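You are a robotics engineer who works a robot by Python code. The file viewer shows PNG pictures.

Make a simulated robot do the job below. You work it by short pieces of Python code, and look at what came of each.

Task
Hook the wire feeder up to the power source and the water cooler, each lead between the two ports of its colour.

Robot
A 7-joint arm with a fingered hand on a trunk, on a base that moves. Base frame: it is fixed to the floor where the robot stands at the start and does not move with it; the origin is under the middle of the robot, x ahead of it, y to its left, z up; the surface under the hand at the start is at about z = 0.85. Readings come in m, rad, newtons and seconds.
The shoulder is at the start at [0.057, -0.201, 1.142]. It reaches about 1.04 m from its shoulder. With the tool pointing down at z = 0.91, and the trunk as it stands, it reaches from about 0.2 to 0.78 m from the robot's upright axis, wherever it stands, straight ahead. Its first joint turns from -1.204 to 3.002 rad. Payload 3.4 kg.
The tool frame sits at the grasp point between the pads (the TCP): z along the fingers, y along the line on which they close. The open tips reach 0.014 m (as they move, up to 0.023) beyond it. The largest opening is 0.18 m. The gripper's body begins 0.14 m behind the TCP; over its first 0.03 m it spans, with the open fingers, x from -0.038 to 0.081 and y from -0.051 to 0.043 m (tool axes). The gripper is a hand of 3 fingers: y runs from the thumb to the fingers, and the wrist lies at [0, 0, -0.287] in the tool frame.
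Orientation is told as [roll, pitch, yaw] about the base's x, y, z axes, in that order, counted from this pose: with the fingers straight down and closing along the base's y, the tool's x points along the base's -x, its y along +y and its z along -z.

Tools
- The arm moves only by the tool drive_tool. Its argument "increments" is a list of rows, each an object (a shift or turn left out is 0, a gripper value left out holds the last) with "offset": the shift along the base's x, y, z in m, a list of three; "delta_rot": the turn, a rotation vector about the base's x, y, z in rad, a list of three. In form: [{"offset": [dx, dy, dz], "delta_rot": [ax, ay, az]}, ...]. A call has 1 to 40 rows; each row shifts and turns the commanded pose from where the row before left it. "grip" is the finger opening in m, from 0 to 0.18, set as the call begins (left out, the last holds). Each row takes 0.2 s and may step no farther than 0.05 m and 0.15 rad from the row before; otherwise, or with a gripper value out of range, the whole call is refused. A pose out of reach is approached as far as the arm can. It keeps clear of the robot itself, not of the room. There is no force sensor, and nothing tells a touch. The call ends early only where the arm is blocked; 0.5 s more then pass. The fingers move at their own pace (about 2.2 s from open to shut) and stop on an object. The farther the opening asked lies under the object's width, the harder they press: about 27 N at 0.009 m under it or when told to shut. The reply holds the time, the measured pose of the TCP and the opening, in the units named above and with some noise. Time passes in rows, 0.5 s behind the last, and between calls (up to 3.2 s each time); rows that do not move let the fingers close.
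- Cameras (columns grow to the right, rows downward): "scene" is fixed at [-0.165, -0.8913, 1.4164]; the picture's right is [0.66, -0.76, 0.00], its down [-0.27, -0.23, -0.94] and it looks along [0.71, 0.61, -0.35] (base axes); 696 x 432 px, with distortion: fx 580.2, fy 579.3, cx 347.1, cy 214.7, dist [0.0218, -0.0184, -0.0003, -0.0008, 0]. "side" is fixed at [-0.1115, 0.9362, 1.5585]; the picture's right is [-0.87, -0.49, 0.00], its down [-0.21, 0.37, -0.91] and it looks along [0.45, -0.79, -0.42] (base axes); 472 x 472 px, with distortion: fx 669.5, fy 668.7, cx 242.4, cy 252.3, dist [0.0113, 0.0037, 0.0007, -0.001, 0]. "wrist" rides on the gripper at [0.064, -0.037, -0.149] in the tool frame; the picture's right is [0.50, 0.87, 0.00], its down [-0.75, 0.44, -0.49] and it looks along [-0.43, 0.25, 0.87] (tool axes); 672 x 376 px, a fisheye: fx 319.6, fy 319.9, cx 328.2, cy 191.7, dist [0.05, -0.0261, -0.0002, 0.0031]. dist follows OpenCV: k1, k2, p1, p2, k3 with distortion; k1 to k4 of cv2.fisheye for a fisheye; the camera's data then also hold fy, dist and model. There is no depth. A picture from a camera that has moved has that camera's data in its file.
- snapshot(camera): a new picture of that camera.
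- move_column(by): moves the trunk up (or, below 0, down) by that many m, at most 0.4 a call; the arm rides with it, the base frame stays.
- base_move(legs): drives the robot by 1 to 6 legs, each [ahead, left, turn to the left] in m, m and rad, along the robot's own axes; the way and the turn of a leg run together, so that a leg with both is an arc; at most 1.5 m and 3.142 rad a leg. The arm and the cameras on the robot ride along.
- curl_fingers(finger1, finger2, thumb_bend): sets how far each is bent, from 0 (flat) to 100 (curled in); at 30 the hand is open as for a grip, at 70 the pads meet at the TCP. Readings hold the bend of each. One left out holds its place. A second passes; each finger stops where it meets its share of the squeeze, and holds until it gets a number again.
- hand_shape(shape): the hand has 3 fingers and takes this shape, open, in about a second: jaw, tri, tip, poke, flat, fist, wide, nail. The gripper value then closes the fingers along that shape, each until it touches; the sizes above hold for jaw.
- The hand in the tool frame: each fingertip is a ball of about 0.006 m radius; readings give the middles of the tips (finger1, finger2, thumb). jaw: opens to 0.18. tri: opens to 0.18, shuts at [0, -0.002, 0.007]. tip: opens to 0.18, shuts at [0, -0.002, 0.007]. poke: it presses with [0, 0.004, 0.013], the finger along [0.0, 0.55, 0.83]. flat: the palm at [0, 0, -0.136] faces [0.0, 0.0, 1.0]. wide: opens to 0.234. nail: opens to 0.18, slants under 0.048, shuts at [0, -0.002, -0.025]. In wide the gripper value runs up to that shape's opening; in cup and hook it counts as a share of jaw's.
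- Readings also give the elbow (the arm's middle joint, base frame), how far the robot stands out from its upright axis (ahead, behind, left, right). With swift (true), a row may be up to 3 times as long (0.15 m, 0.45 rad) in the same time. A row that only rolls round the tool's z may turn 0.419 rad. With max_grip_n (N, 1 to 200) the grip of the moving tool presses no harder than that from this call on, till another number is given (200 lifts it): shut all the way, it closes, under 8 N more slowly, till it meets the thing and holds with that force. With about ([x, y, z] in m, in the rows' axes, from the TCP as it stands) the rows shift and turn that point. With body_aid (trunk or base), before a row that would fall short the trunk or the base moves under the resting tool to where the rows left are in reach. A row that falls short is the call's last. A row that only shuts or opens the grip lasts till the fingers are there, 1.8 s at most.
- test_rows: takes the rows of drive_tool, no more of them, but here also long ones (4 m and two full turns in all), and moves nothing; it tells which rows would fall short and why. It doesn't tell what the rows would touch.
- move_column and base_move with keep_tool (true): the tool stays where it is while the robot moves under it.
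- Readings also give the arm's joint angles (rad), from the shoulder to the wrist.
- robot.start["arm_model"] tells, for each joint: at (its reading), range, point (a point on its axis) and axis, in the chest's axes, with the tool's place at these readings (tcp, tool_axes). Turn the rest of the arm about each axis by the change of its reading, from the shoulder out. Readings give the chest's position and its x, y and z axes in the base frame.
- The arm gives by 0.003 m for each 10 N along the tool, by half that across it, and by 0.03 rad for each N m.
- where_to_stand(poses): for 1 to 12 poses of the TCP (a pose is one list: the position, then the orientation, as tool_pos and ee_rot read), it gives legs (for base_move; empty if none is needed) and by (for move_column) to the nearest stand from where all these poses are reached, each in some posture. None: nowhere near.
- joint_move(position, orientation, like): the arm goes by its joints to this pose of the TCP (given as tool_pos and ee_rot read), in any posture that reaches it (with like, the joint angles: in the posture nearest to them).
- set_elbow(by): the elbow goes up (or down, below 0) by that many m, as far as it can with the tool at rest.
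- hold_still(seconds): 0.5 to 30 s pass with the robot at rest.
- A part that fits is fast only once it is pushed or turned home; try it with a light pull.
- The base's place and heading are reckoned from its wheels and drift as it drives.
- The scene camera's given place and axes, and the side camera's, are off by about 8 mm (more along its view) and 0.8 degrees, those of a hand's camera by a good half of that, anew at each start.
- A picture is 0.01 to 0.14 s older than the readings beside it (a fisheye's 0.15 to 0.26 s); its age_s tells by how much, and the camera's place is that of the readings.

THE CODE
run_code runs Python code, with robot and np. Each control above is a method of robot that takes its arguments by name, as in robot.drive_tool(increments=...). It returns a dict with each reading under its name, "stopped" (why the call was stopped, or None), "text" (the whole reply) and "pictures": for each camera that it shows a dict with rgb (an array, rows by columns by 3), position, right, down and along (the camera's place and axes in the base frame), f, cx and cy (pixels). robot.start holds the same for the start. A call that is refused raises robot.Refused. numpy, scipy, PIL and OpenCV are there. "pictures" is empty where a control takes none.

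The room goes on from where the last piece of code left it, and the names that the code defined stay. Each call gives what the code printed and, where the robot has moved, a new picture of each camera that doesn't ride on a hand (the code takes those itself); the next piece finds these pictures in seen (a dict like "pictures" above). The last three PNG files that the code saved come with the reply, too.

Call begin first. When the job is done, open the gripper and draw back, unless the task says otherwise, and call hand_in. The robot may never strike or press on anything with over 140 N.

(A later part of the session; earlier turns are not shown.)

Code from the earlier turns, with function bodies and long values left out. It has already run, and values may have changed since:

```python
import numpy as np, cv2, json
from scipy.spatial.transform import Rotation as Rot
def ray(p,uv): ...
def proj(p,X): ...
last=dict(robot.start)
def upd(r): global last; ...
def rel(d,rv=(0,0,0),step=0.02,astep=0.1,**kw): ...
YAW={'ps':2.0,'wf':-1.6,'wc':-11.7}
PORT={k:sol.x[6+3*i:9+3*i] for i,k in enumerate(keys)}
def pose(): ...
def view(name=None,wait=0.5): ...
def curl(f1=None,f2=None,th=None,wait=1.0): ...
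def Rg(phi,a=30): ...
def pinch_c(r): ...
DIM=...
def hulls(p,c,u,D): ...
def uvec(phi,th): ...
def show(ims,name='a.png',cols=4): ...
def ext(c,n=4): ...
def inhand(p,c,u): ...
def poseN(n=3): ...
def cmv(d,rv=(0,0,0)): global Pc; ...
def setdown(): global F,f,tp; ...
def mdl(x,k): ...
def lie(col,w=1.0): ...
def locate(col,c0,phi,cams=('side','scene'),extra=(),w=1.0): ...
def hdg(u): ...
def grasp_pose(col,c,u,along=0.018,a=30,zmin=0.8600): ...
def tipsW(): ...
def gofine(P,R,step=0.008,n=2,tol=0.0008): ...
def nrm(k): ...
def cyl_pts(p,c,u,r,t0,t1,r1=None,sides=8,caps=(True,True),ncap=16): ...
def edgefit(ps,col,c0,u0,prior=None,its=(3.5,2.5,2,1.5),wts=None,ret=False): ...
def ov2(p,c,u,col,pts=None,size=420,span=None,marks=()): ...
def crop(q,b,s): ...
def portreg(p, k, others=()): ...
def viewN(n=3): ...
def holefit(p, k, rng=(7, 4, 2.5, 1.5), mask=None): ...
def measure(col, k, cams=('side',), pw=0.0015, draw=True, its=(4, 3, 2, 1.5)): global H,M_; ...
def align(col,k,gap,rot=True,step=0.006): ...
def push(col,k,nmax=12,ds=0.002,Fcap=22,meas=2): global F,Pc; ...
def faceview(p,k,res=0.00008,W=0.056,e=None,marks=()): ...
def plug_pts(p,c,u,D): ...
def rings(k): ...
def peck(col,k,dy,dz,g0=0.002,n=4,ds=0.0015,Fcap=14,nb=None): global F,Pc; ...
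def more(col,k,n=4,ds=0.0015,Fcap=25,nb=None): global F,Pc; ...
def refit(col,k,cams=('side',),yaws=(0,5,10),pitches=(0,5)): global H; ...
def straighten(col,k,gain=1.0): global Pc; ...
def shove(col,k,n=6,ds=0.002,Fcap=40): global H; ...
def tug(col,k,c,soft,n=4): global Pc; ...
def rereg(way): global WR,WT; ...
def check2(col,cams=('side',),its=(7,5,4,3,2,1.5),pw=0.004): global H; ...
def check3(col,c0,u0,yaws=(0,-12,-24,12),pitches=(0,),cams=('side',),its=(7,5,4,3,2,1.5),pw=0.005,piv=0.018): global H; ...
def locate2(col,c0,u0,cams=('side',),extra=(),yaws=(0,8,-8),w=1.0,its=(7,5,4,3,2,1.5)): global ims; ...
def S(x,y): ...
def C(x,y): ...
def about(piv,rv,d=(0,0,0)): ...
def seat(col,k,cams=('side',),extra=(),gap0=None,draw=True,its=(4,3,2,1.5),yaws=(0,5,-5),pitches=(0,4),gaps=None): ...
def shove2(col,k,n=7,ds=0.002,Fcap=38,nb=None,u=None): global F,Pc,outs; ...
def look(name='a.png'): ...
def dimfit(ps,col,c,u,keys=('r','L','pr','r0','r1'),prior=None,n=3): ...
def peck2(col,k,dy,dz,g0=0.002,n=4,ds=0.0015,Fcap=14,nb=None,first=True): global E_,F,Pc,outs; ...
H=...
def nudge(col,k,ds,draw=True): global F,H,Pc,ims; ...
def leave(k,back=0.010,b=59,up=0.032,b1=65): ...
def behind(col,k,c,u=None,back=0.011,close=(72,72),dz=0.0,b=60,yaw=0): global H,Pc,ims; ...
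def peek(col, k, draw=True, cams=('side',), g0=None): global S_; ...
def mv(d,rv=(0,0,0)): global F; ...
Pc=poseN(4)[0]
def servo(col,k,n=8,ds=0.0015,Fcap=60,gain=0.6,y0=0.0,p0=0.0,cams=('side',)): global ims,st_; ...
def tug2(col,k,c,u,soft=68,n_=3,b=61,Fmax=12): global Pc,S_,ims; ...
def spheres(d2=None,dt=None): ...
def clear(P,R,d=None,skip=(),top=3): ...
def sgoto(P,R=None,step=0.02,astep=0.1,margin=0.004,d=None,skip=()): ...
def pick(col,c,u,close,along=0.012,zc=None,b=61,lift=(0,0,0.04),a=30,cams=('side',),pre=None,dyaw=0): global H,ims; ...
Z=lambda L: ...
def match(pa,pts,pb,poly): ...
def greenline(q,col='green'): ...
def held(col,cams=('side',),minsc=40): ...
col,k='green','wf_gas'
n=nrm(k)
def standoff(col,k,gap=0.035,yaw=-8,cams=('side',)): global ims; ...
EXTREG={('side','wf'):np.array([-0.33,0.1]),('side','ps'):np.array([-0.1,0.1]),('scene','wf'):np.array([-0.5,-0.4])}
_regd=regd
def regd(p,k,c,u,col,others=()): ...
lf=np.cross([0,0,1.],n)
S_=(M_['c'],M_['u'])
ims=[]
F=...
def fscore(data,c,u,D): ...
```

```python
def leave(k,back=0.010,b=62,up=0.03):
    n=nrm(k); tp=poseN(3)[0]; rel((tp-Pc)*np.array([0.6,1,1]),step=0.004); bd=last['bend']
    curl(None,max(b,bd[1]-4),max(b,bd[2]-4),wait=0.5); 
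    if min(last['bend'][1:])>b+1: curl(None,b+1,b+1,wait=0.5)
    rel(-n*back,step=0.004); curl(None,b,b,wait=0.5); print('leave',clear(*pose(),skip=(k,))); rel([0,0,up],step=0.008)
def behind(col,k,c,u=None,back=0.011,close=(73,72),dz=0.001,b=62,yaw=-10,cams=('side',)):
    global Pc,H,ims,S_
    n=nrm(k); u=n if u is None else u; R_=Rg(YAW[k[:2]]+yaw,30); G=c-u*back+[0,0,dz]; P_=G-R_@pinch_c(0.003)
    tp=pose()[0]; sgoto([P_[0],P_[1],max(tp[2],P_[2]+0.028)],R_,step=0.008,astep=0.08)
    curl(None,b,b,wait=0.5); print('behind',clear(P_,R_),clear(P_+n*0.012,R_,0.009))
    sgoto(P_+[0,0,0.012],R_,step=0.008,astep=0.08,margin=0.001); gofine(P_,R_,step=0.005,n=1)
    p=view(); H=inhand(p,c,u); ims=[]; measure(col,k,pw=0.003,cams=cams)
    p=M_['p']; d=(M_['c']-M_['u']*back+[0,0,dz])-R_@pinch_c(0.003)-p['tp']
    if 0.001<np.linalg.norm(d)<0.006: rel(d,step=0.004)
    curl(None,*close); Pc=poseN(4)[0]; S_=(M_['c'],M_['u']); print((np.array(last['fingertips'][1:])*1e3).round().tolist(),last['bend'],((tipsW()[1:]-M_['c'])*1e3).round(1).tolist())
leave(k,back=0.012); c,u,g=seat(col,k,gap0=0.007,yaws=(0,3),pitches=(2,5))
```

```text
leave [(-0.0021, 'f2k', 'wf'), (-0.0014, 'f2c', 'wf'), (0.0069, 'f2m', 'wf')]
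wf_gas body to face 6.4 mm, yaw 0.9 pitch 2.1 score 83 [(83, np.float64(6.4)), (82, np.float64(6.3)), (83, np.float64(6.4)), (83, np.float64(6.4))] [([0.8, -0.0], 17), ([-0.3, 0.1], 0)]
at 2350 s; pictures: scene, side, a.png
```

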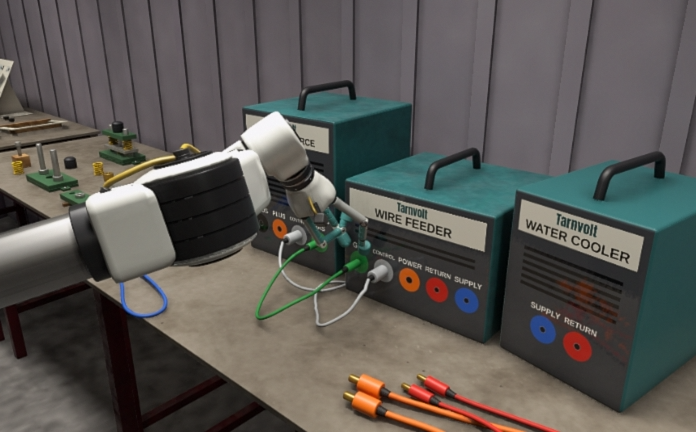

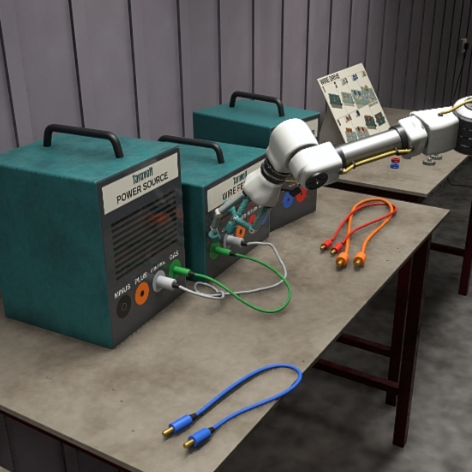

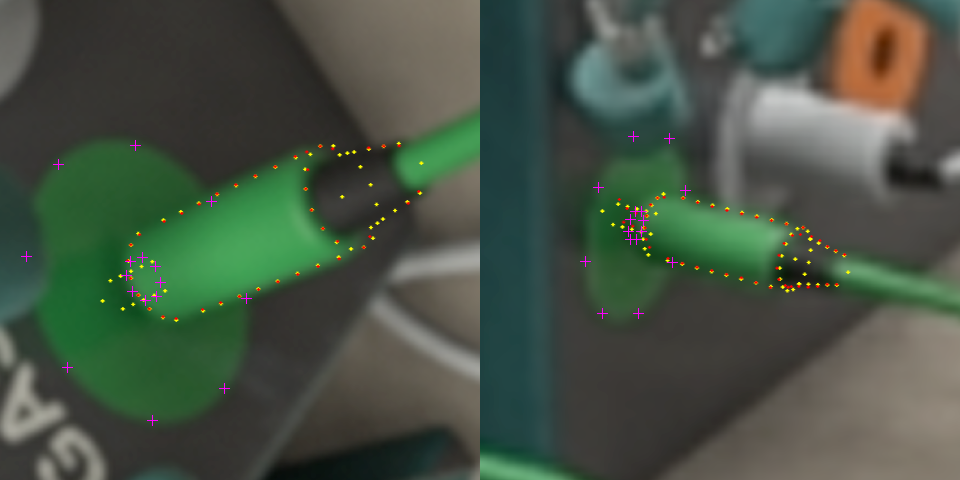

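```python
rel([-0.012,0,0.004],step=0.006)
behind(col,k,c,u); g=servo(col,k,n=12,Fcap=50,p0=-0.3)
```

```text
behind [(0.0101, 'thc', 'wf_ctl'), (0.017, 'thk', 'wf_ctl'), (0.0204, 'f2k', 'wf')] [(0.0215, 'f2k', 'wf'), (0.0217, 'thk', 'wf_ctl'), (0.0225, 'thc', 'wf_ctl')]
goto err [-0.0013  0.0001  0.0029] 0.002 None
gap -8.6 dy -0.1 dz 2.4 yaw 0.5 pitch 2.5 | hand [-11.9  -6.1  12.2] off [-0.1  0.3  0. ] [([0.3, 0.3], 14), ([-0.3, 0.1], 0)]
[[-5.0, 7.0, 6.0], [-0.0, -7.0, 8.0]] [100.0, 69.0, 70.0] [[-11.9, 7.8, 0.9], [-11.0, -7.6, 1.0]]
short 6.8 yaw 1.7 pitch -0.9 sc 43 [7.0, 6.9, 6.8]
d [ 0.3  0.4 -0.5] F [8. 4. 3.] [[-5, 7, 6], [0, -7, 8]] short 6.9 yaw 1.9 pitch -0.5 sc 43 [7.4, 7.1, 6.9]
d [-0.4  0.7 -1.3] F [29. -2. 13.] [[-5, 7, 6], [0, -7, 8]] short 7.4 yaw 1.0 pitch 2.9 sc 42 [7.4, 7.1, 7.0]
d [ 1.1 -0.7 -1. ] F [28.  5. 22.] [[-5, 7, 6], [0, -7, 8]] short 6.7 yaw 1.1 pitch -0.4 sc 43 [6.7, 6.8, 6.7]
d [0.2 2.4 1.1] F [33. -7. 19.] [[-4, 6, 5], [0, -9, 7]] short 7.1 yaw 0.2 pitch 2.7 sc 41 [7.1, 6.8, 6.7]
d [0.3 0.7 0.1] F [ 34. -10.  24.] [[-4, 6, 5], [0, -9, 7]] short 6.7 yaw 0.8 pitch -2.3 sc 43 [6.7, 6.6, 6.7]
d [ 0.4  0.1 -0. ] F [39. -8. 21.] [[-4, 6, 5], [0, -9, 7]] short 7.0 yaw -0.3 pitch 1.6 sc 41 [7.0, 6.6, 6.5]
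d [-0.1 -1.2  0.7] F [48. -1. 24.] [[-4, 6, 5], [0, -9, 7]] short 6.5 yaw 0.3 pitch -1.4 sc 40 [6.8, 6.9, 6.5]
d [ 0.1 -0.4 -1. ] F [57.  3. 27.] [[-5, 7, 6], [1, -7, 7]] short 7.0 yaw -0.6 pitch 1.6 sc 40 [7.2, 7.0, 6.5]
at 2373 s; pictures: scene, side, a.png
```

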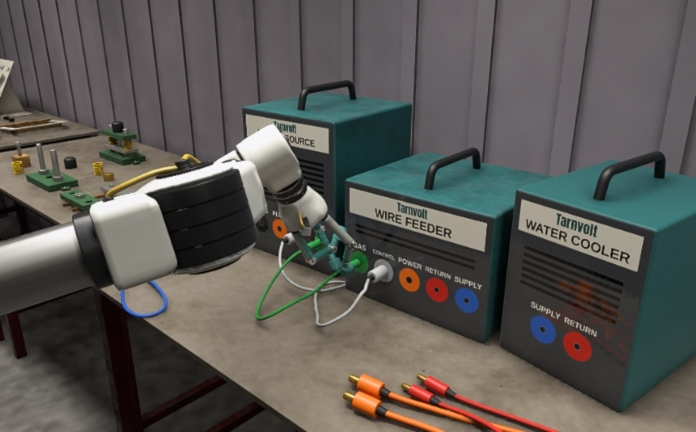

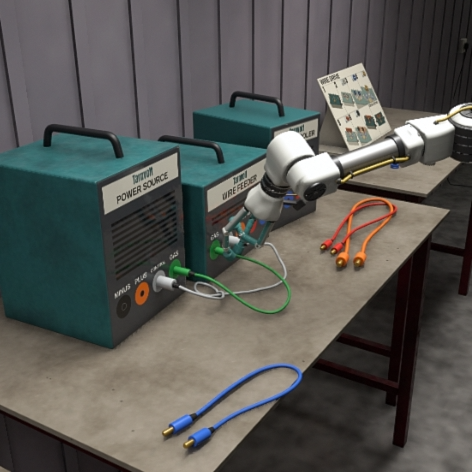

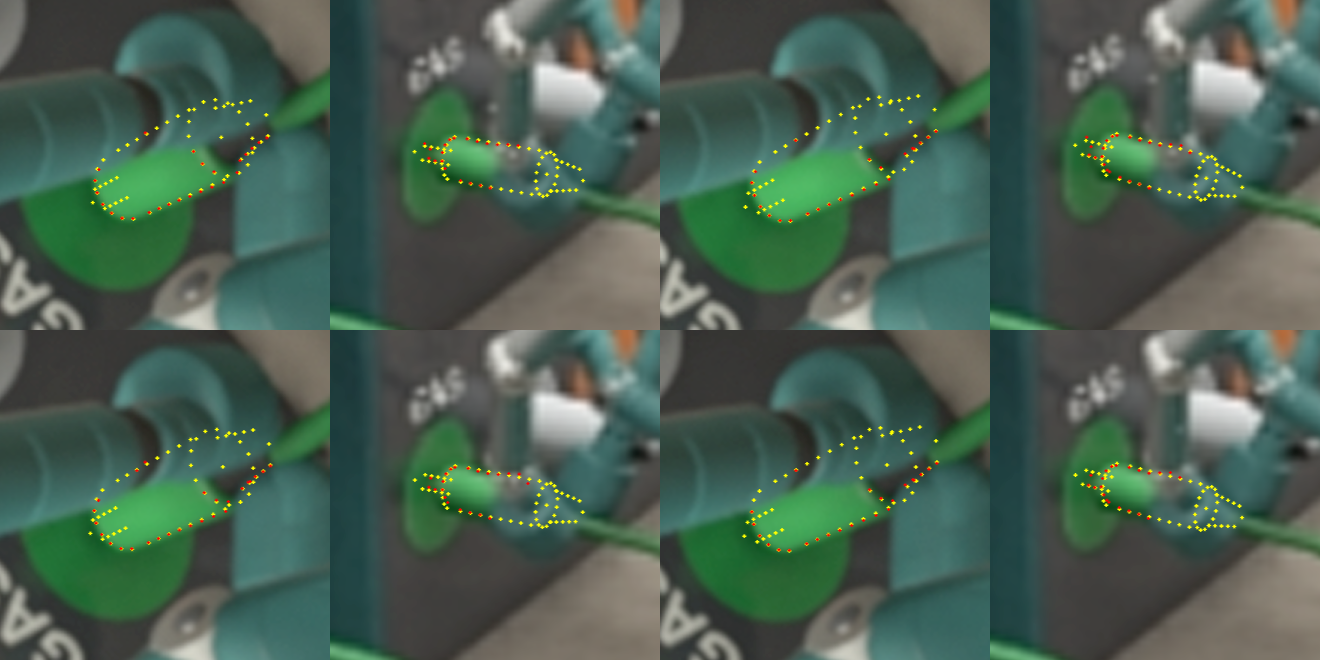

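```python
def tail(col,k,n_=3):
    # fingertips' middle against the port's axis (back, left, up), with the hand registered on the port by the wrist picture
    nn=nrm(k); lf=np.cross([0,0,1.],nn); p=viewN(n_); q=regd(p,k,*S_,col); off=np.zeros(3)
    if q['reg'][0] is not None:
        uv=proj(q,PORT[k]); d=ray(p,uv); t=((PORT[k]-p['position'])@nn)/(d@nn); off=p['position']+t*d-PORT[k]
    m=p['tp']+p['tR']@p['tips'][1:].mean(0)-PORT[k]
    a=np.array([-(m@nn),m@lf,m[2]]); b=np.array([a[0],(m-off)@lf,(m-off)[2]])
    print('tail raw',(a*1e3).round(1),'reg',(b*1e3).round(1),q['reg']); return a,b,p
a,b,p=tail(col,k); mv(-n*0.003); a,b,p=tail(col,k); sd=ext('side',6); sc=ext('scene',6)
show([crop(p,(250,130,390,230),5),cv2.resize(crop(sd,(205,225,261,265),1),(700,500),interpolation=cv2.INTER_CUBIC)],'a.png',2)
```

```text
tail raw [55.   2.8 -0. ] reg [55.   2.8  1.1] ([1.0, -1.0], -18)
d [-0.1  0.3  0.3] F [40.  0. 22.] [[-6, 6, 6], [1, -7, 7]] tail raw [54.8  2.8  0.6] reg [54.8  2.9  0.8] ([0.1, -0.2], -19)
at 2375 s; pictures: scene, side, a.png
```

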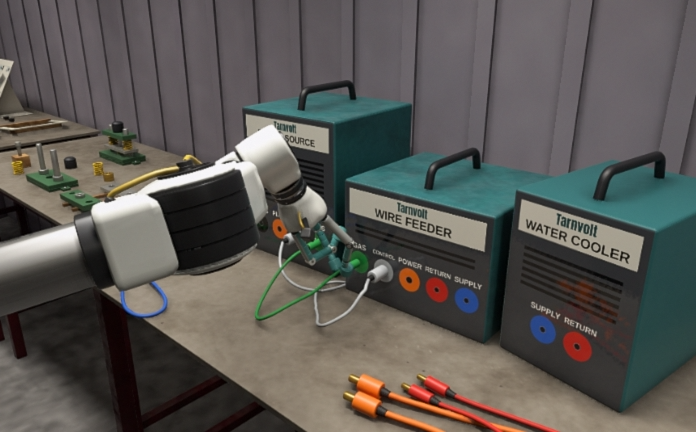

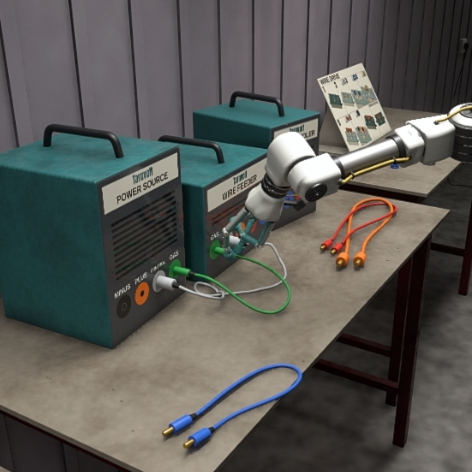

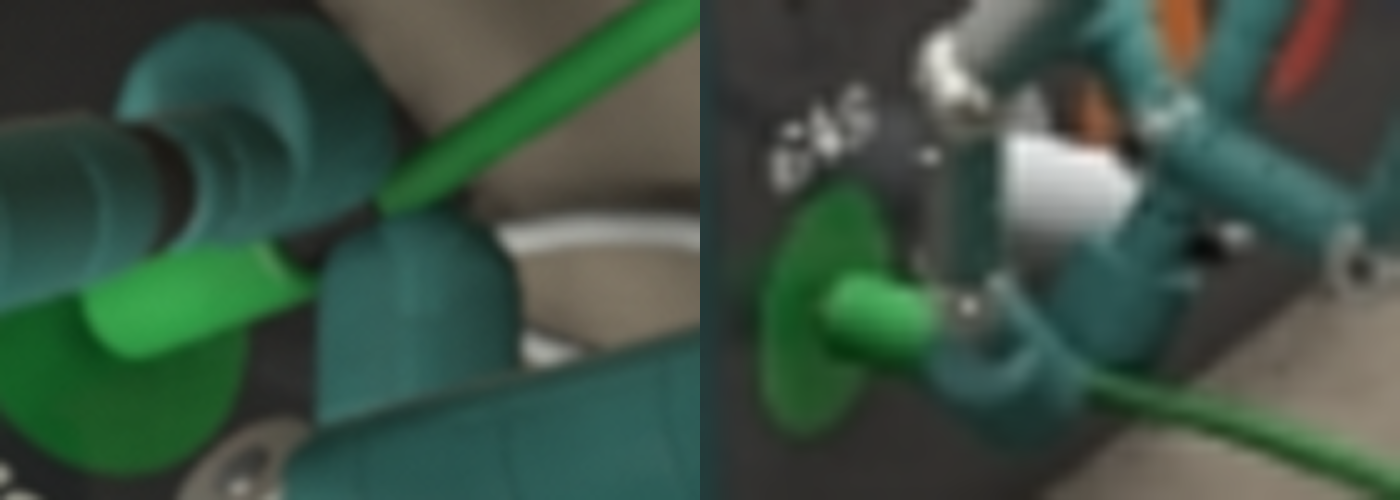

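```python
def onplane(p,k,uv,back):
    nn=nrm(k); lf=np.cross([0,0,1.],nn); q=regd(p,k,*S_,col); d=ray(q,np.array(uv,float)); t=((PORT[k]-nn*back-p['position'])@nn)/(d@nn); m=p['position']+t*d-PORT[k]; return (np.array([m@lf,m[2]])*1e3).round(1)
print(onplane(p,k,(250+385/5-0.4,130+200/5-0.4),0.0365+0.0068+0.014))
ims=[]
for c0,u0 in [(PORT[k]-uvec(np.radians(0.9+y),np.radians(pt))*0.0433,uvec(np.radians(0.9+y),np.radians(pt))) for y,pt in ((0,0),(-3,0),(-3,3),(0,3))]:
    ims.append(ov2(regd(p,k,*S_,col),c0,u0,col,size=450,span=100))
for c0,u0 in [(PORT[k]-uvec(np.radians(0.9+y),np.radians(pt))*0.0433,uvec(np.radians(0.9+y),np.radians(pt))) for y,pt in ((0,0),(-3,0),(-3,3),(0,3))]:
    ims.append(ov2(regd(sd,k,*S_,col),c0,u0,col,size=450,span=45))
show(ims,'a.png',4)
```

```text
[2.5 2.8]
at 2375 s; pictures: a.png
```

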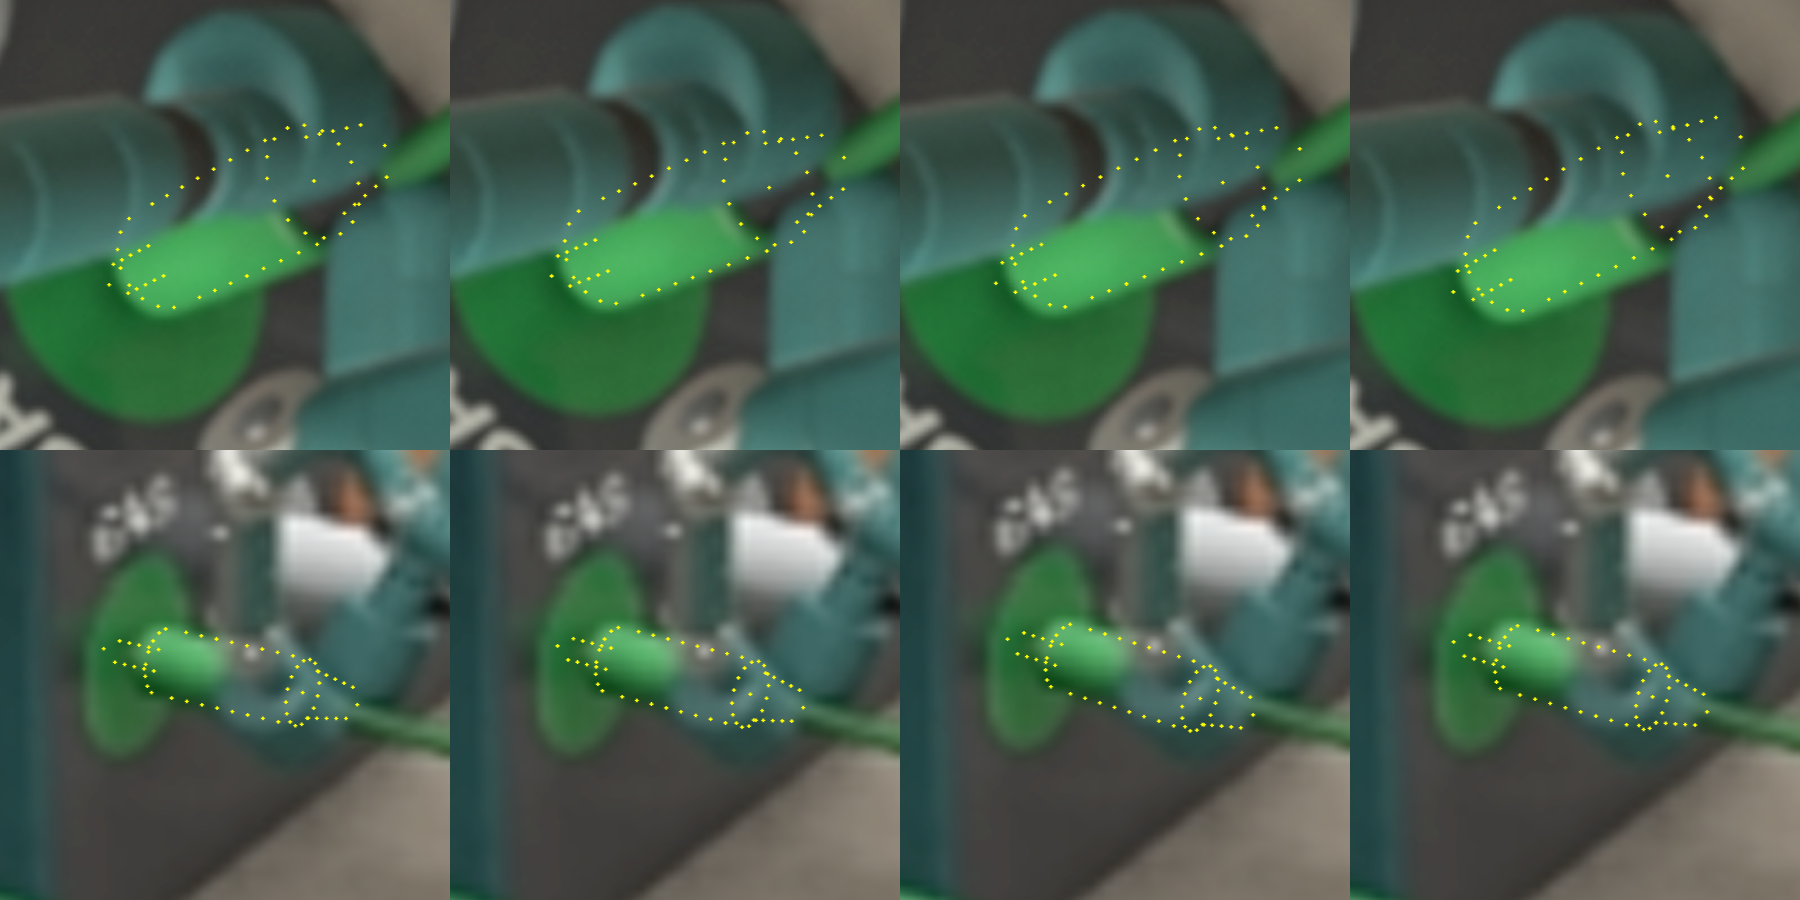

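```python
def servo2(col,k,n=10,ds=0.0015,Fcap=48,z0=0.0012,y0=0.0,gain=0.9,goal=None):
    global ims,LOG
    nn=nrm(k); lf=np.cross([0,0,1.],nn); a,b,p=tail(col,k); LOG=[]; Fn=0
    for i in range(n):
        e=np.array([y0-b[1],z0-b[2]]); lat=np.clip(e*gain,-0.003,0.003)
        adv=ds if abs(e).max()<0.0013 else (0.0005 if Fn<25 else 0)
        if Fn>Fcap-8: adv=min(adv,0.0007)
        mv(nn*adv+lf*lat[0]+np.array([0,0,lat[1]])); a,b,p=tail(col,k); Fn=F@nn; LOG.append((Fn,*b))
        if Fn>Fcap: break
        if goal is not None and b[0]<goal and Fn>28: break
    ims=[]; return peek(col,k)
g=servo2(col,k,n=8,goal=0.0495); show(ims,'a.png',2)
```

```text
tail raw [54.8  2.9  0.6] reg [54.8  2.9  0.8] ([0.1, -0.2], -19)
d [ 0.9 -1.4  0.7] F [37. -7. 21.] [[-5, 7, 5], [1, -7, 7]] tail raw [54.4  1.7  1.2] reg [54.4  2.3  0.9] ([-0.9, -0.3], -19)
d [-1.4 -0.1 -0.2] F [ 46. -20.  25.] [[-5, 7, 5], [1, -7, 7]] tail raw [55.8  1.5  1.1] reg [55.8  1.3  2.1] ([1.0, -0.7], -20)
d [ 0.9 -2.9 -0.1] F [41. -8. 21.] [[-5, 7, 5], [1, -7, 7]] tail raw [55.  -1.4  0.8] reg [55.   0.   0.9] ([-1.4, -1.6], -18)
d [ 0.1 -0.2  0.1] F [44. -6. 22.] [[-5, 7, 5], [1, -7, 7]] tail raw [54.8 -1.7  1. ] reg [54.8 -0.1  0.9] ([-1.6, -1.6], -20)
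d [-0.   0.1 -0. ] F [49. -6. 25.] [[-5, 7, 5], [1, -7, 7]] tail raw [54.8 -1.6  1. ] reg [54.8 -0.1  0.9] ([-1.4, -1.5], -18)
short 6.2 yaw 0.4 pitch -1.6 sc 40 [6.5, 6.5, 6.2]
at 2383 s; pictures: scene, side, a.png
```

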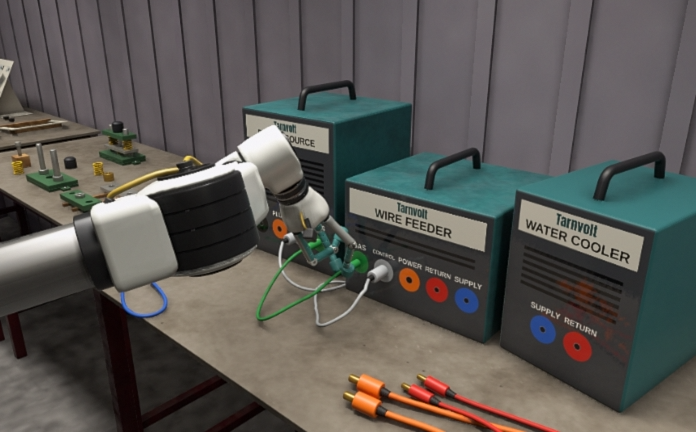

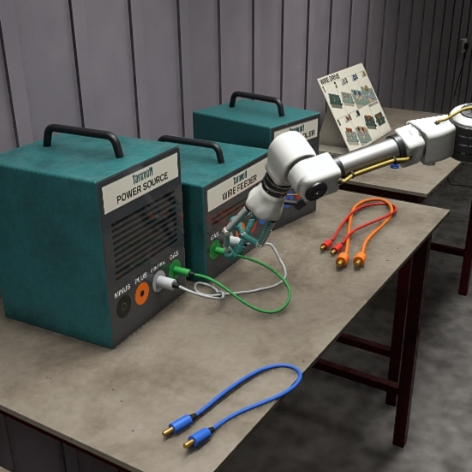

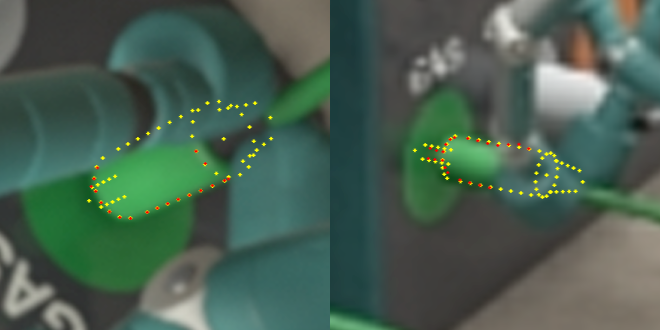

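```python
print(last['joint angles'],last['elbow'],[m['range'] for m in robot.start['arm_model']['joints']] if 'joints' in robot.start['arm_model'] else robot.start['arm_model'])
R0_l=poseN(3)[1]; q0=np.array(last['joint angles'])
for i in range(3):
    mv(-n*0.0025+[0,0,-0.0006]); a,b,p=tail(col,k); print('   rot',np.degrees(Rot.from_matrix(p['tR']@R0_l.T).as_rotvec()).round(2),(np.array(last['joint angles'])-q0).round(3),last['fingertips'][1:],last['chest position'])
```

```text
[1.915, 0.545, -1.902, 1.489, 1.288, -1.162, -0.878] [0.14, -0.4293, 1.2135] {'at': [2.2705, 0.50876, -1.47655, 1.57848, -1.04057, 1.91812, 2.75902], 'range': [[-1.15192, 2.96706], [-0.40143, 2.56563], [-2.56563, 2.56563], [0.03491, 2.51327], [-2.86234, 2.86234], [-2.00713, 2.00713], [-3.00197, 3.00197]], 'point': [[0.0158, -0.1224, 0.0006], [0.0158, -0.1973, 0.0009], [0.0926, -0.2533, 0.0662], [0.2819, -0.3562, 0.2311], [0.338, -0.2722, 0.2924], [0.3504, -0.0363, 0.3756], [0.3576, -0.0366, 0.3211]], 'axis': [[-0.0004, -1.0, 0.0032], [0.6468, -0.0027, -0.7627], [0.6659, -0.4856, 0.5664], [-0.6789, -0.0795, 0.7299], [0.3043, 0.8743, 0.3782], [-0.9198, 0.3729, -0.122], [0.1293, -0.0054, -0.9916]], 'slides': [False, False, False, False, False, False, False], 'tcp': [0.3876, -0.0378, 0.0908], 'tool_axes': [[-0.9916, -0.0004, -0.1293], [0.0003, 1.0, -0.0054], [0.1293, -0.0054, -0.9916]]}
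d [-1.3  2.7 -1. ] F [ 42. -24.  25.] [[-5, 7, 5], [1, -7, 7]] tail raw [56.1  1.1 -0.1] reg [56.1  0.1  1.2] ([2.0, -0.1], -19)
   rot [ 0.05 -0.12  0.02] [ 0.     0.001  0.     0.007 -0.007  0.001  0.007] [[-0.005, 0.0072, 0.0051], [0.0007, -0.0071, 0.0066]] [-0.2179, -0.0595, 1.1476]
d [ 1.6 -1.4  0.8] F [ 16. -15.  13.] [[-5, 7, 5], [1, -7, 7]] tail raw [54.5 -0.2  0.8] reg [54.5  0.3 -0.4] ([-1.4, 0.6], -18)
   rot [ 0.08 -0.27 -0.01] [ 0.     0.007  0.     0.015 -0.01   0.001  0.011] [[-0.005, 0.0072, 0.0051], [0.0007, -0.0071, 0.0066]] [-0.2167, -0.0585, 1.1471]
d [-1.2 -1.4  0.4] F [ 7. -6.  7.] [[-5, 7, 5], [1, -7, 7]] tail raw [55.8 -1.7  1. ] reg [55.8 -0.7  0.3] ([-1.5, -0.3], -17)
   rot [ 0.03 -0.5  -0.06] [ 0.001  0.015  0.     0.028 -0.021  0.001  0.021] [[-0.005, 0.0072, 0.0051], [0.0007, -0.0071, 0.0066]] [-0.2163, -0.0585, 1.1471]
at 2388 s; pictures: scene, side
```

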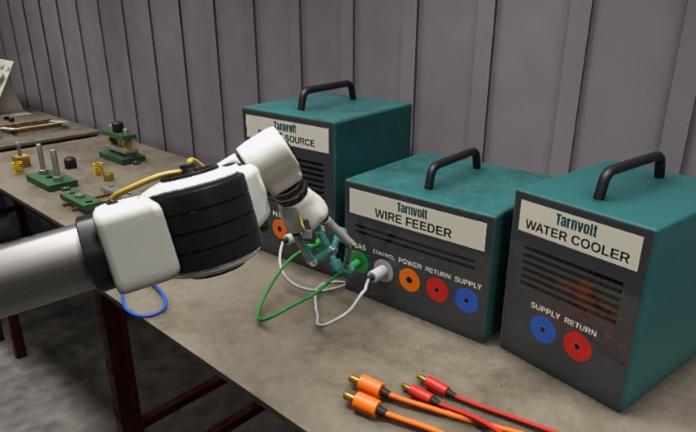

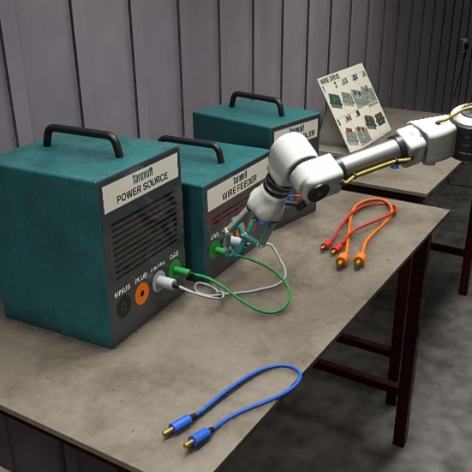

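```python
def Ceff(tR): return tR@np.diag([1/6667,1/6667,1/3333])@tR.T
tR=poseN(2)[1]; Cm=Ceff(tR); print(Cm@n*10*1e3)
mv(-Cm@np.array([0,-6,7.])); a,b,p=tail(col,k)
for i in range(5):
    mv(Cm@n*8); a,b,p=tail(col,k)
    if b[0]<0.0505 or F@n>46: break
ims=[]; peek(col,k); show(ims,'a.png',2)
```

```text
[ 1.8659 -0.0344 -0.6407]
d [ 0.4 -0.1 -0.4] F [6. 1. 2.] [[-5, 7, 5], [1, -7, 7]] tail raw [55.4 -1.8  0.6] reg [55.4 -0.8 -0.8] ([-2.1, 0.2], -16)
d [ 0.1  0.3 -0.5] F [14. -1.  4.] [[-5, 7, 5], [1, -7, 7]] tail raw [55.1 -1.4  0.1] reg [55.1 -0.5 -1.3] ([-2.1, 0.3], -18)
d [-0.   0.5 -0.9] F [23. -6.  8.] [[-5, 7, 5], [1, -7, 7]] tail raw [55.2 -0.8 -0.8] reg [55.2 -0.3 -1.5] ([-1.0, 0.1], -16)
d [-1.2 -0.  -1. ] F [39. -6. 14.] [[-5, 7, 5], [1, -7, 7]] tail raw [56.4 -0.8 -1.9] reg [56.4 -0.5 -0.4] ([0.9, -1.7], -17)
d [ 0.3  0.1 -0.1] F [46. -7. 14.] [[-5, 7, 5], [1, -7, 7]] tail raw [56.1 -0.8 -2. ] reg [56.1 -0.4 -0.6] ([0.8, -1.7], -18)
d [ 1.2 -0.1 -0.1] F [47. -6. 13.] [[-5, 7, 5], [1, -7, 7]] tail raw [54.9 -0.8 -2.2] reg [54.9 -0.6 -1.6] ([0.3, -0.7], -16)
short 5.4 yaw 3.9 pitch -6.2 sc 44 [6.3, 6.3, 5.4]
at 2397 s; pictures: scene, side, a.png
```

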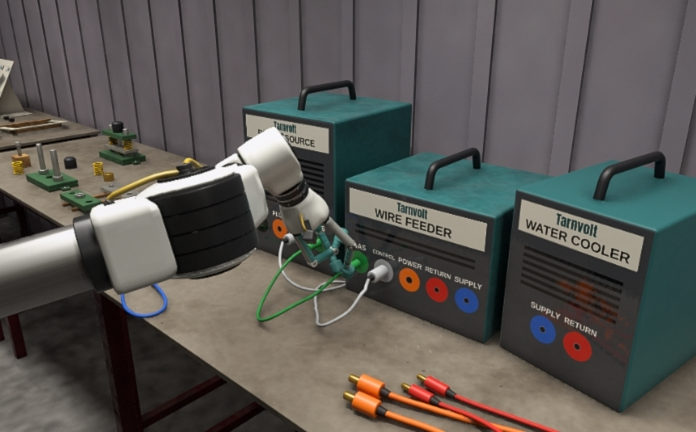

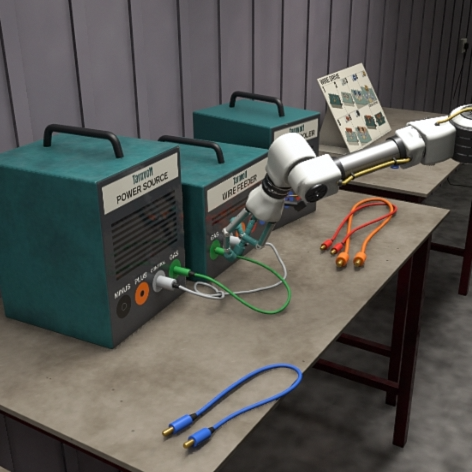

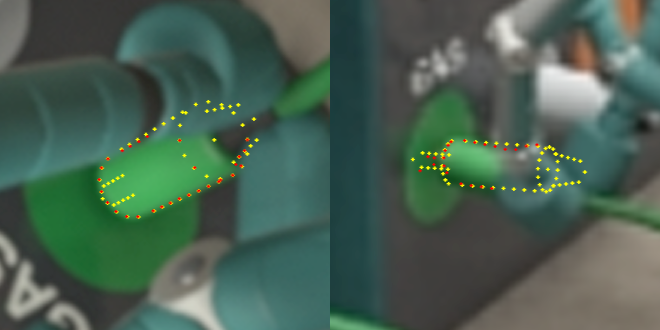

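```python
def lagv(): 
    return (Pc-poseN(3)[0])
def wig(col,k,pts,goal):
    nn=nrm(k); lf=np.cross([0,0,1.],nn)
    for dx,dy,dz in pts:
        global Pc
        F,tp=cmv(nn*dx+lf*dy+np.array([0,0,dz])); upd(robot.hold_still(seconds=0.5)); print('lag',(lagv()*1e3).round(1),(np.array(last['fingertips'][1:])*1e3).round().astype(int).tolist(),end=' '); a,b,p=tail(col,k)
        if b[0]<goal: break
    return b
b=wig(col,k,[(-0.002,0,0.002),(0,0,0.002),(0,0,0.002),(0,0,0.002)],0.0525)
```

```text
lag [ 6.5 -1.3  1.9] [[-5, 7, 5], [1, -7, 7]] tail raw [55.4 -0.6 -1.7] reg [55.4 -0.4 -1.1] ([0.3, -0.8], -17)
lag [ 5.  -0.7  2.8] [[-5, 7, 5], [1, -7, 7]] tail raw [53.9 -1.3 -0.5] reg [53.9 -0.3 -1.5] ([-1.7, -0.0], -16)
lag [ 4.3 -0.2  3.2] [[-5, 7, 5], [1, -7, 7]] tail raw [53.2 -1.7  1. ] reg [53.2 -0.3 -0. ] ([-2.1, -0.5], -18)
lag [ 5.2 -0.8  2.9] [[-5, 7, 5], [1, -7, 7]] tail raw [54.2 -1.1  3.4] reg [54.2  0.1  1.7] ([-2.4, 0.3], -21)
at 2403 s; pictures: scene, side
```

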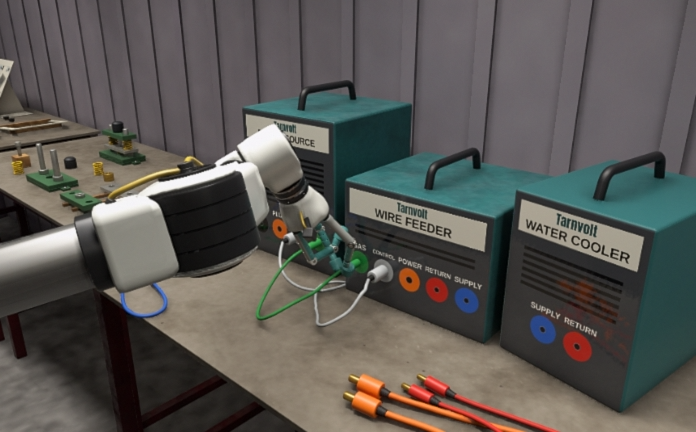

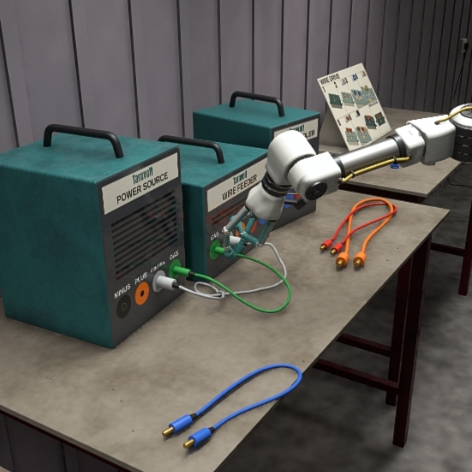

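```python
b=wig(col,k,[(0.001,0,0.0015),(0.0015,0,0.0005),(0.001,0,0.001)],0.0495); ims=[]; sd=ext('side',6); p=viewN(3)
show([crop(p,(250,130,390,230),5),cv2.resize(crop(sd,(205,225,261,265),1),(700,500),interpolation=cv2.INTER_CUBIC)],'a.png',2)
```

```text
lag [ 6.3 -1.4  3.6] [[-5, 7, 5], [1, -7, 7]] tail raw [54.2 -0.5  4.1] reg [54.2  0.2  3.7] ([-0.9, -0.4], -21)
lag [ 7.3 -1.8  3.4] [[-5, 8, 5], [0, -6, 7]] tail raw [53.8  1.   4.4] reg [53.8  1.1  3.5] ([-0.8, 0.8], -21)
lag [ 5.9 -0.5  5.2] [[-3, 10, 5], [0, -4, 7]] tail raw [52.9  1.   2.7] reg [52.9  1.6  3.4] ([-0.1, -1.3], -20)
at 2409 s; pictures: scene, side, a.png
```

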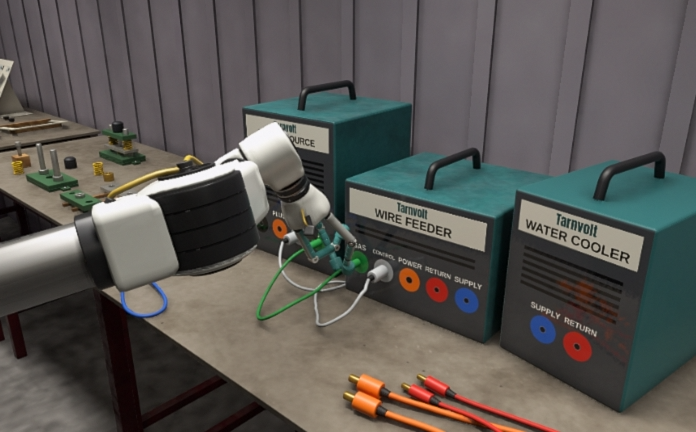

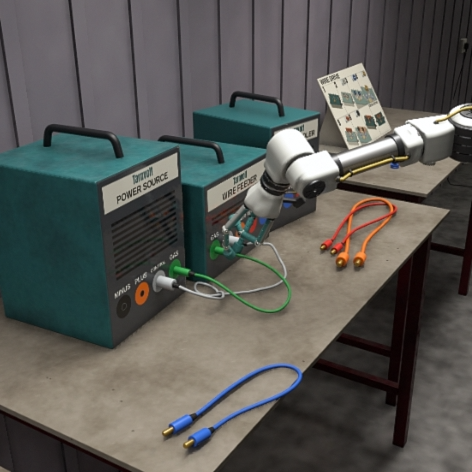

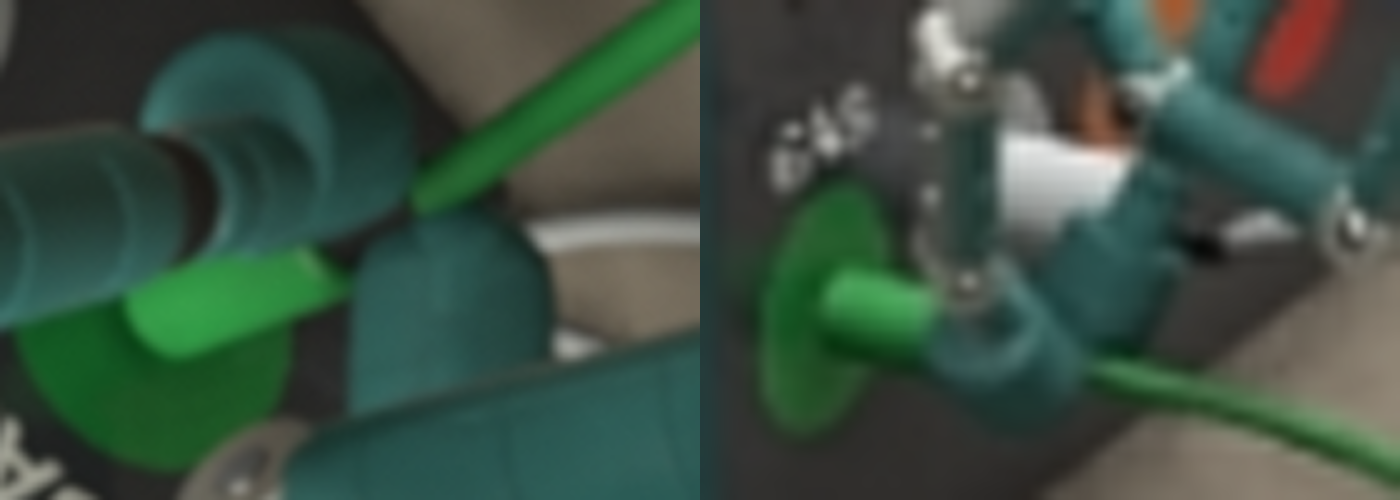

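```python
b=wig(col,k,[(0.0005,-0.002,-0.0005),(0.0005,-0.002,-0.001),(0.0005,-0.001,-0.001),(0.0005,0,-0.001)],0.0495); ims=[]; sd=ext('side',6); p=viewN(3)
show([crop(p,(250,130,390,230),5),cv2.resize(crop(sd,(205,225,261,265),1),(700,500),interpolation=cv2.INTER_CUBIC)],'a.png',2)
```

```text
lag [ 6.  -1.4  3.4] [[-3, 10, 5], [0, -3, 7]] tail raw [52.5  0.5  3.8] reg [52.5  1.1  3.4] ([-1.0, -0.2], -20)
lag [ 6.7 -2.3  3. ] [[-3, 10, 5], [0, -3, 7]] tail raw [52.6 -0.7  3.2] reg [52.6 -0.7  3.2] ([-0.0, -0.0], -19)
lag [ 6.1 -2.8  2.6] [[-3, 10, 5], [0, -3, 7]] tail raw [51.5 -1.1  2.5] reg [51.5 -1.7  1.7] ([-0.0, 1.4], -20)
lag [ 6.3 -2.5  2.1] [[-4, 11, 5], [0, -3, 7]] tail raw [51.1 -2.3  2.4] reg [51.1 -1.2  1.6] ([-1.7, -0.3], -18)
at 2415 s; pictures: scene, side, a.png
```

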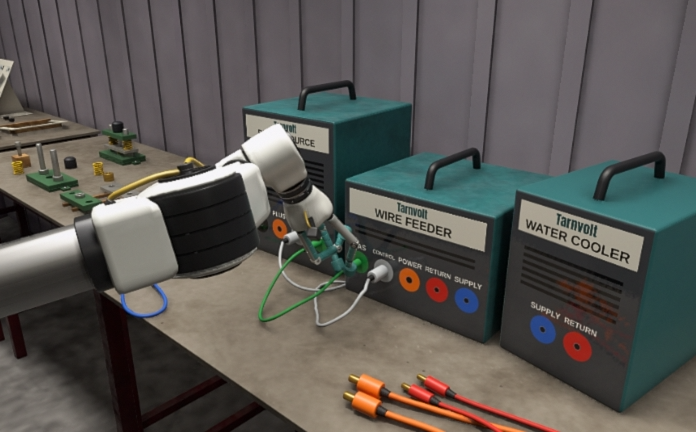

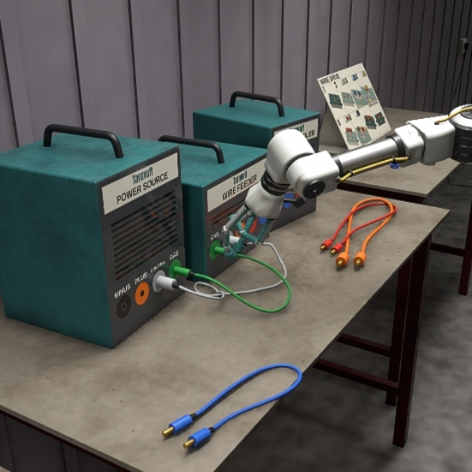

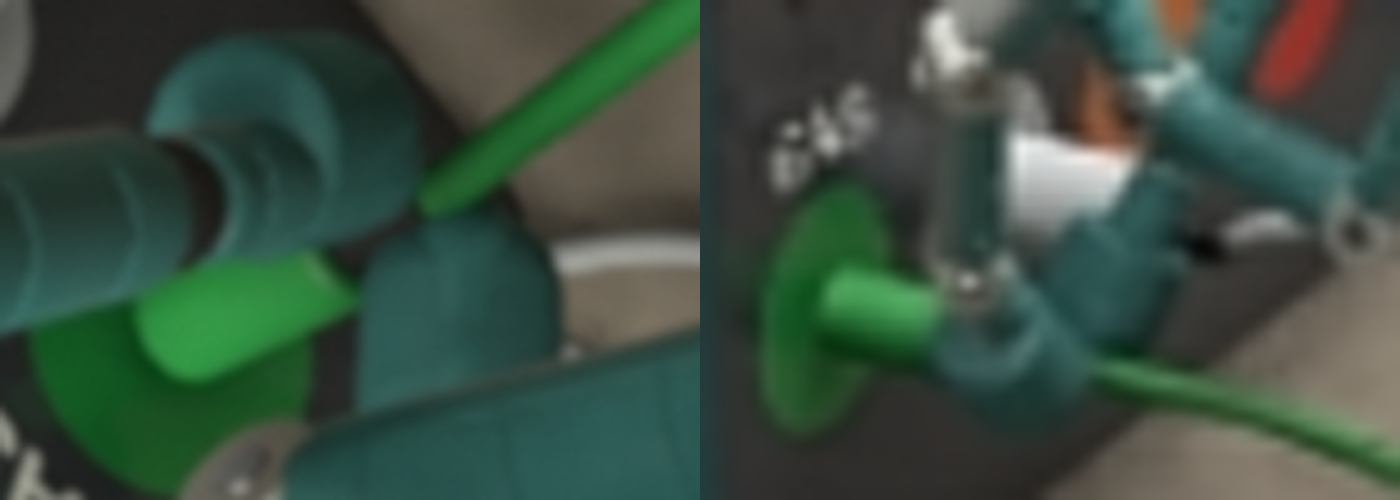

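```python
def sview(k,name='a.png',extra=()):
    sd=ext('side',6); m=proj(sd,PORT[k]).round().astype(int); im=cv2.resize(crop(sd,(m[0]-12,m[1]-16,m[0]+36,m[1]+20),1),(600,450),interpolation=cv2.INTER_CUBIC).copy()
    q=regd(sd,k,*S_,col); nn=nrm(k); D=DIM[col]
    for g,cl in ((0.001,(255,255,0)),(0.006,(255,0,255))):
        Hb=hulls(q,PORT[k]-nn*(D['L']+g),nn,D)[0]; cv2.polylines(im,[((Hb-[m[0]-12,m[1]-16]+0.5)*12.5).round().astype(np.int32)],True,cl,1,cv2.LINE_AA)
    return im
I=[sview(k)]
b=wig(col,k,[(0.0015,0.0005,0)],0.047); I.append(sview(k))
b=wig(col,k,[(0.0012,0,0)],0.047); I.append(sview(k)); show(I,'a.png',3)
```

```text
lag [ 7.2 -1.7  3.5] [[-4, 11, 5], [1, -3, 7]] tail raw [51.  -1.   0.9] reg [51.  -1.3  1.1] ([0.5, 0.2], -18)
lag [ 7.6 -1.4  2.6] [[-4, 11, 5], [1, -3, 7]] tail raw [50.2 -1.2  1.6] reg [50.2 -1.   1.1] ([-0.6, 0.2], -20)
at 2418 s; pictures: scene, side, a.png
```

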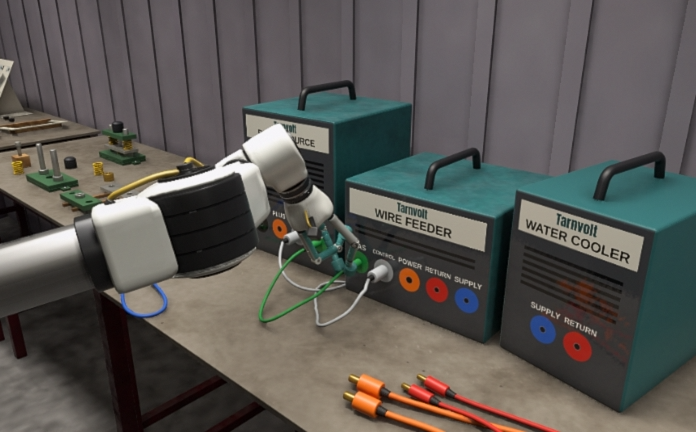

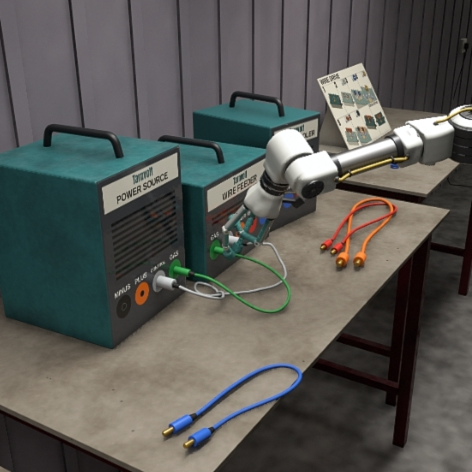

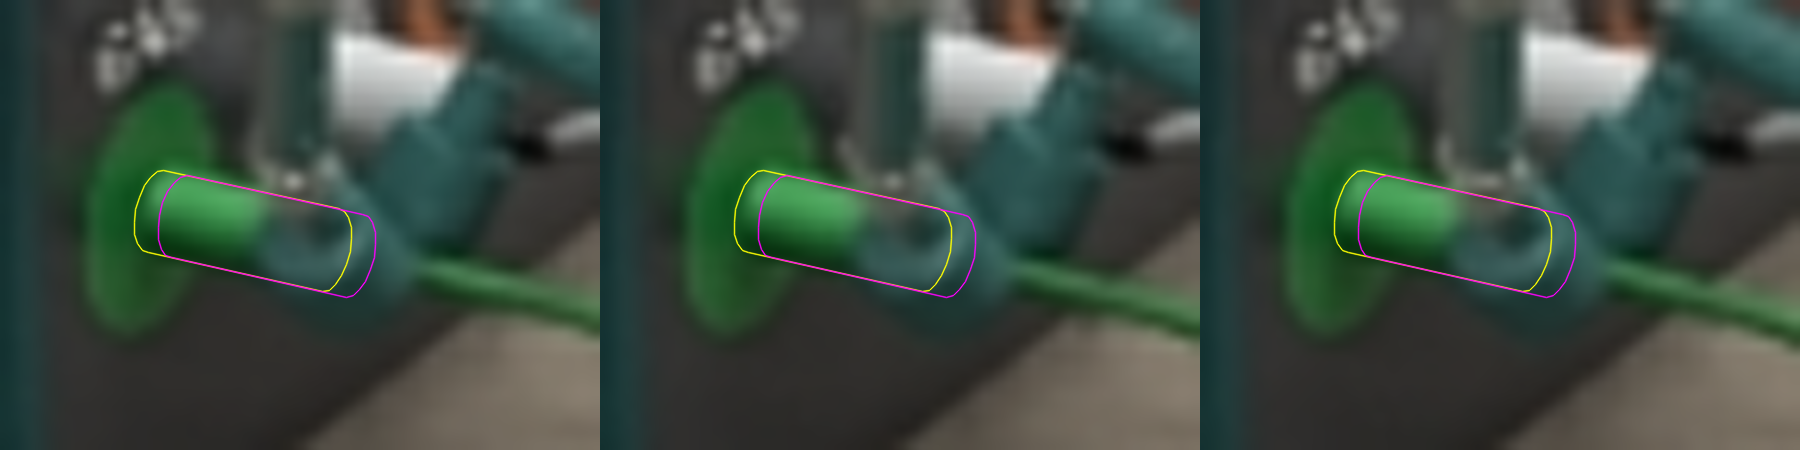

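```python
I=[]
for d in ((0.0008,0.001,0.0005),(0.0008,0.0005,0),(0.0008,-0.001,0)):
    b=wig(col,k,[d],0.04); I.append(sview(k))
    if lagv()@n>0.0092: break
show(I,'a.png',3)
```

```text
lag [ 7.2 -1.9  2.7] [[-4, 11, 5], [0, -3, 6]] tail raw [48.7  0.1  3. ] reg [48.7 -0.5  1.9] ([-0.1, 1.7], -19)
lag [ 7.5 -0.4  3.5] [[-4, 11, 5], [0, -3, 6]] tail raw [48.3 -0.8  2.1] reg [48.3 -0.7  2. ] ([-0.2, -0.0], -18)
lag [ 8.  -1.4  3.1] [[-2, 13, 5], [0, -3, 6]] tail raw [48.7 -0.7  1.6] reg [48.7 -0.4  1.5] ([-0.3, -0.2], -19)
at 2423 s; pictures: scene, side, a.png
```

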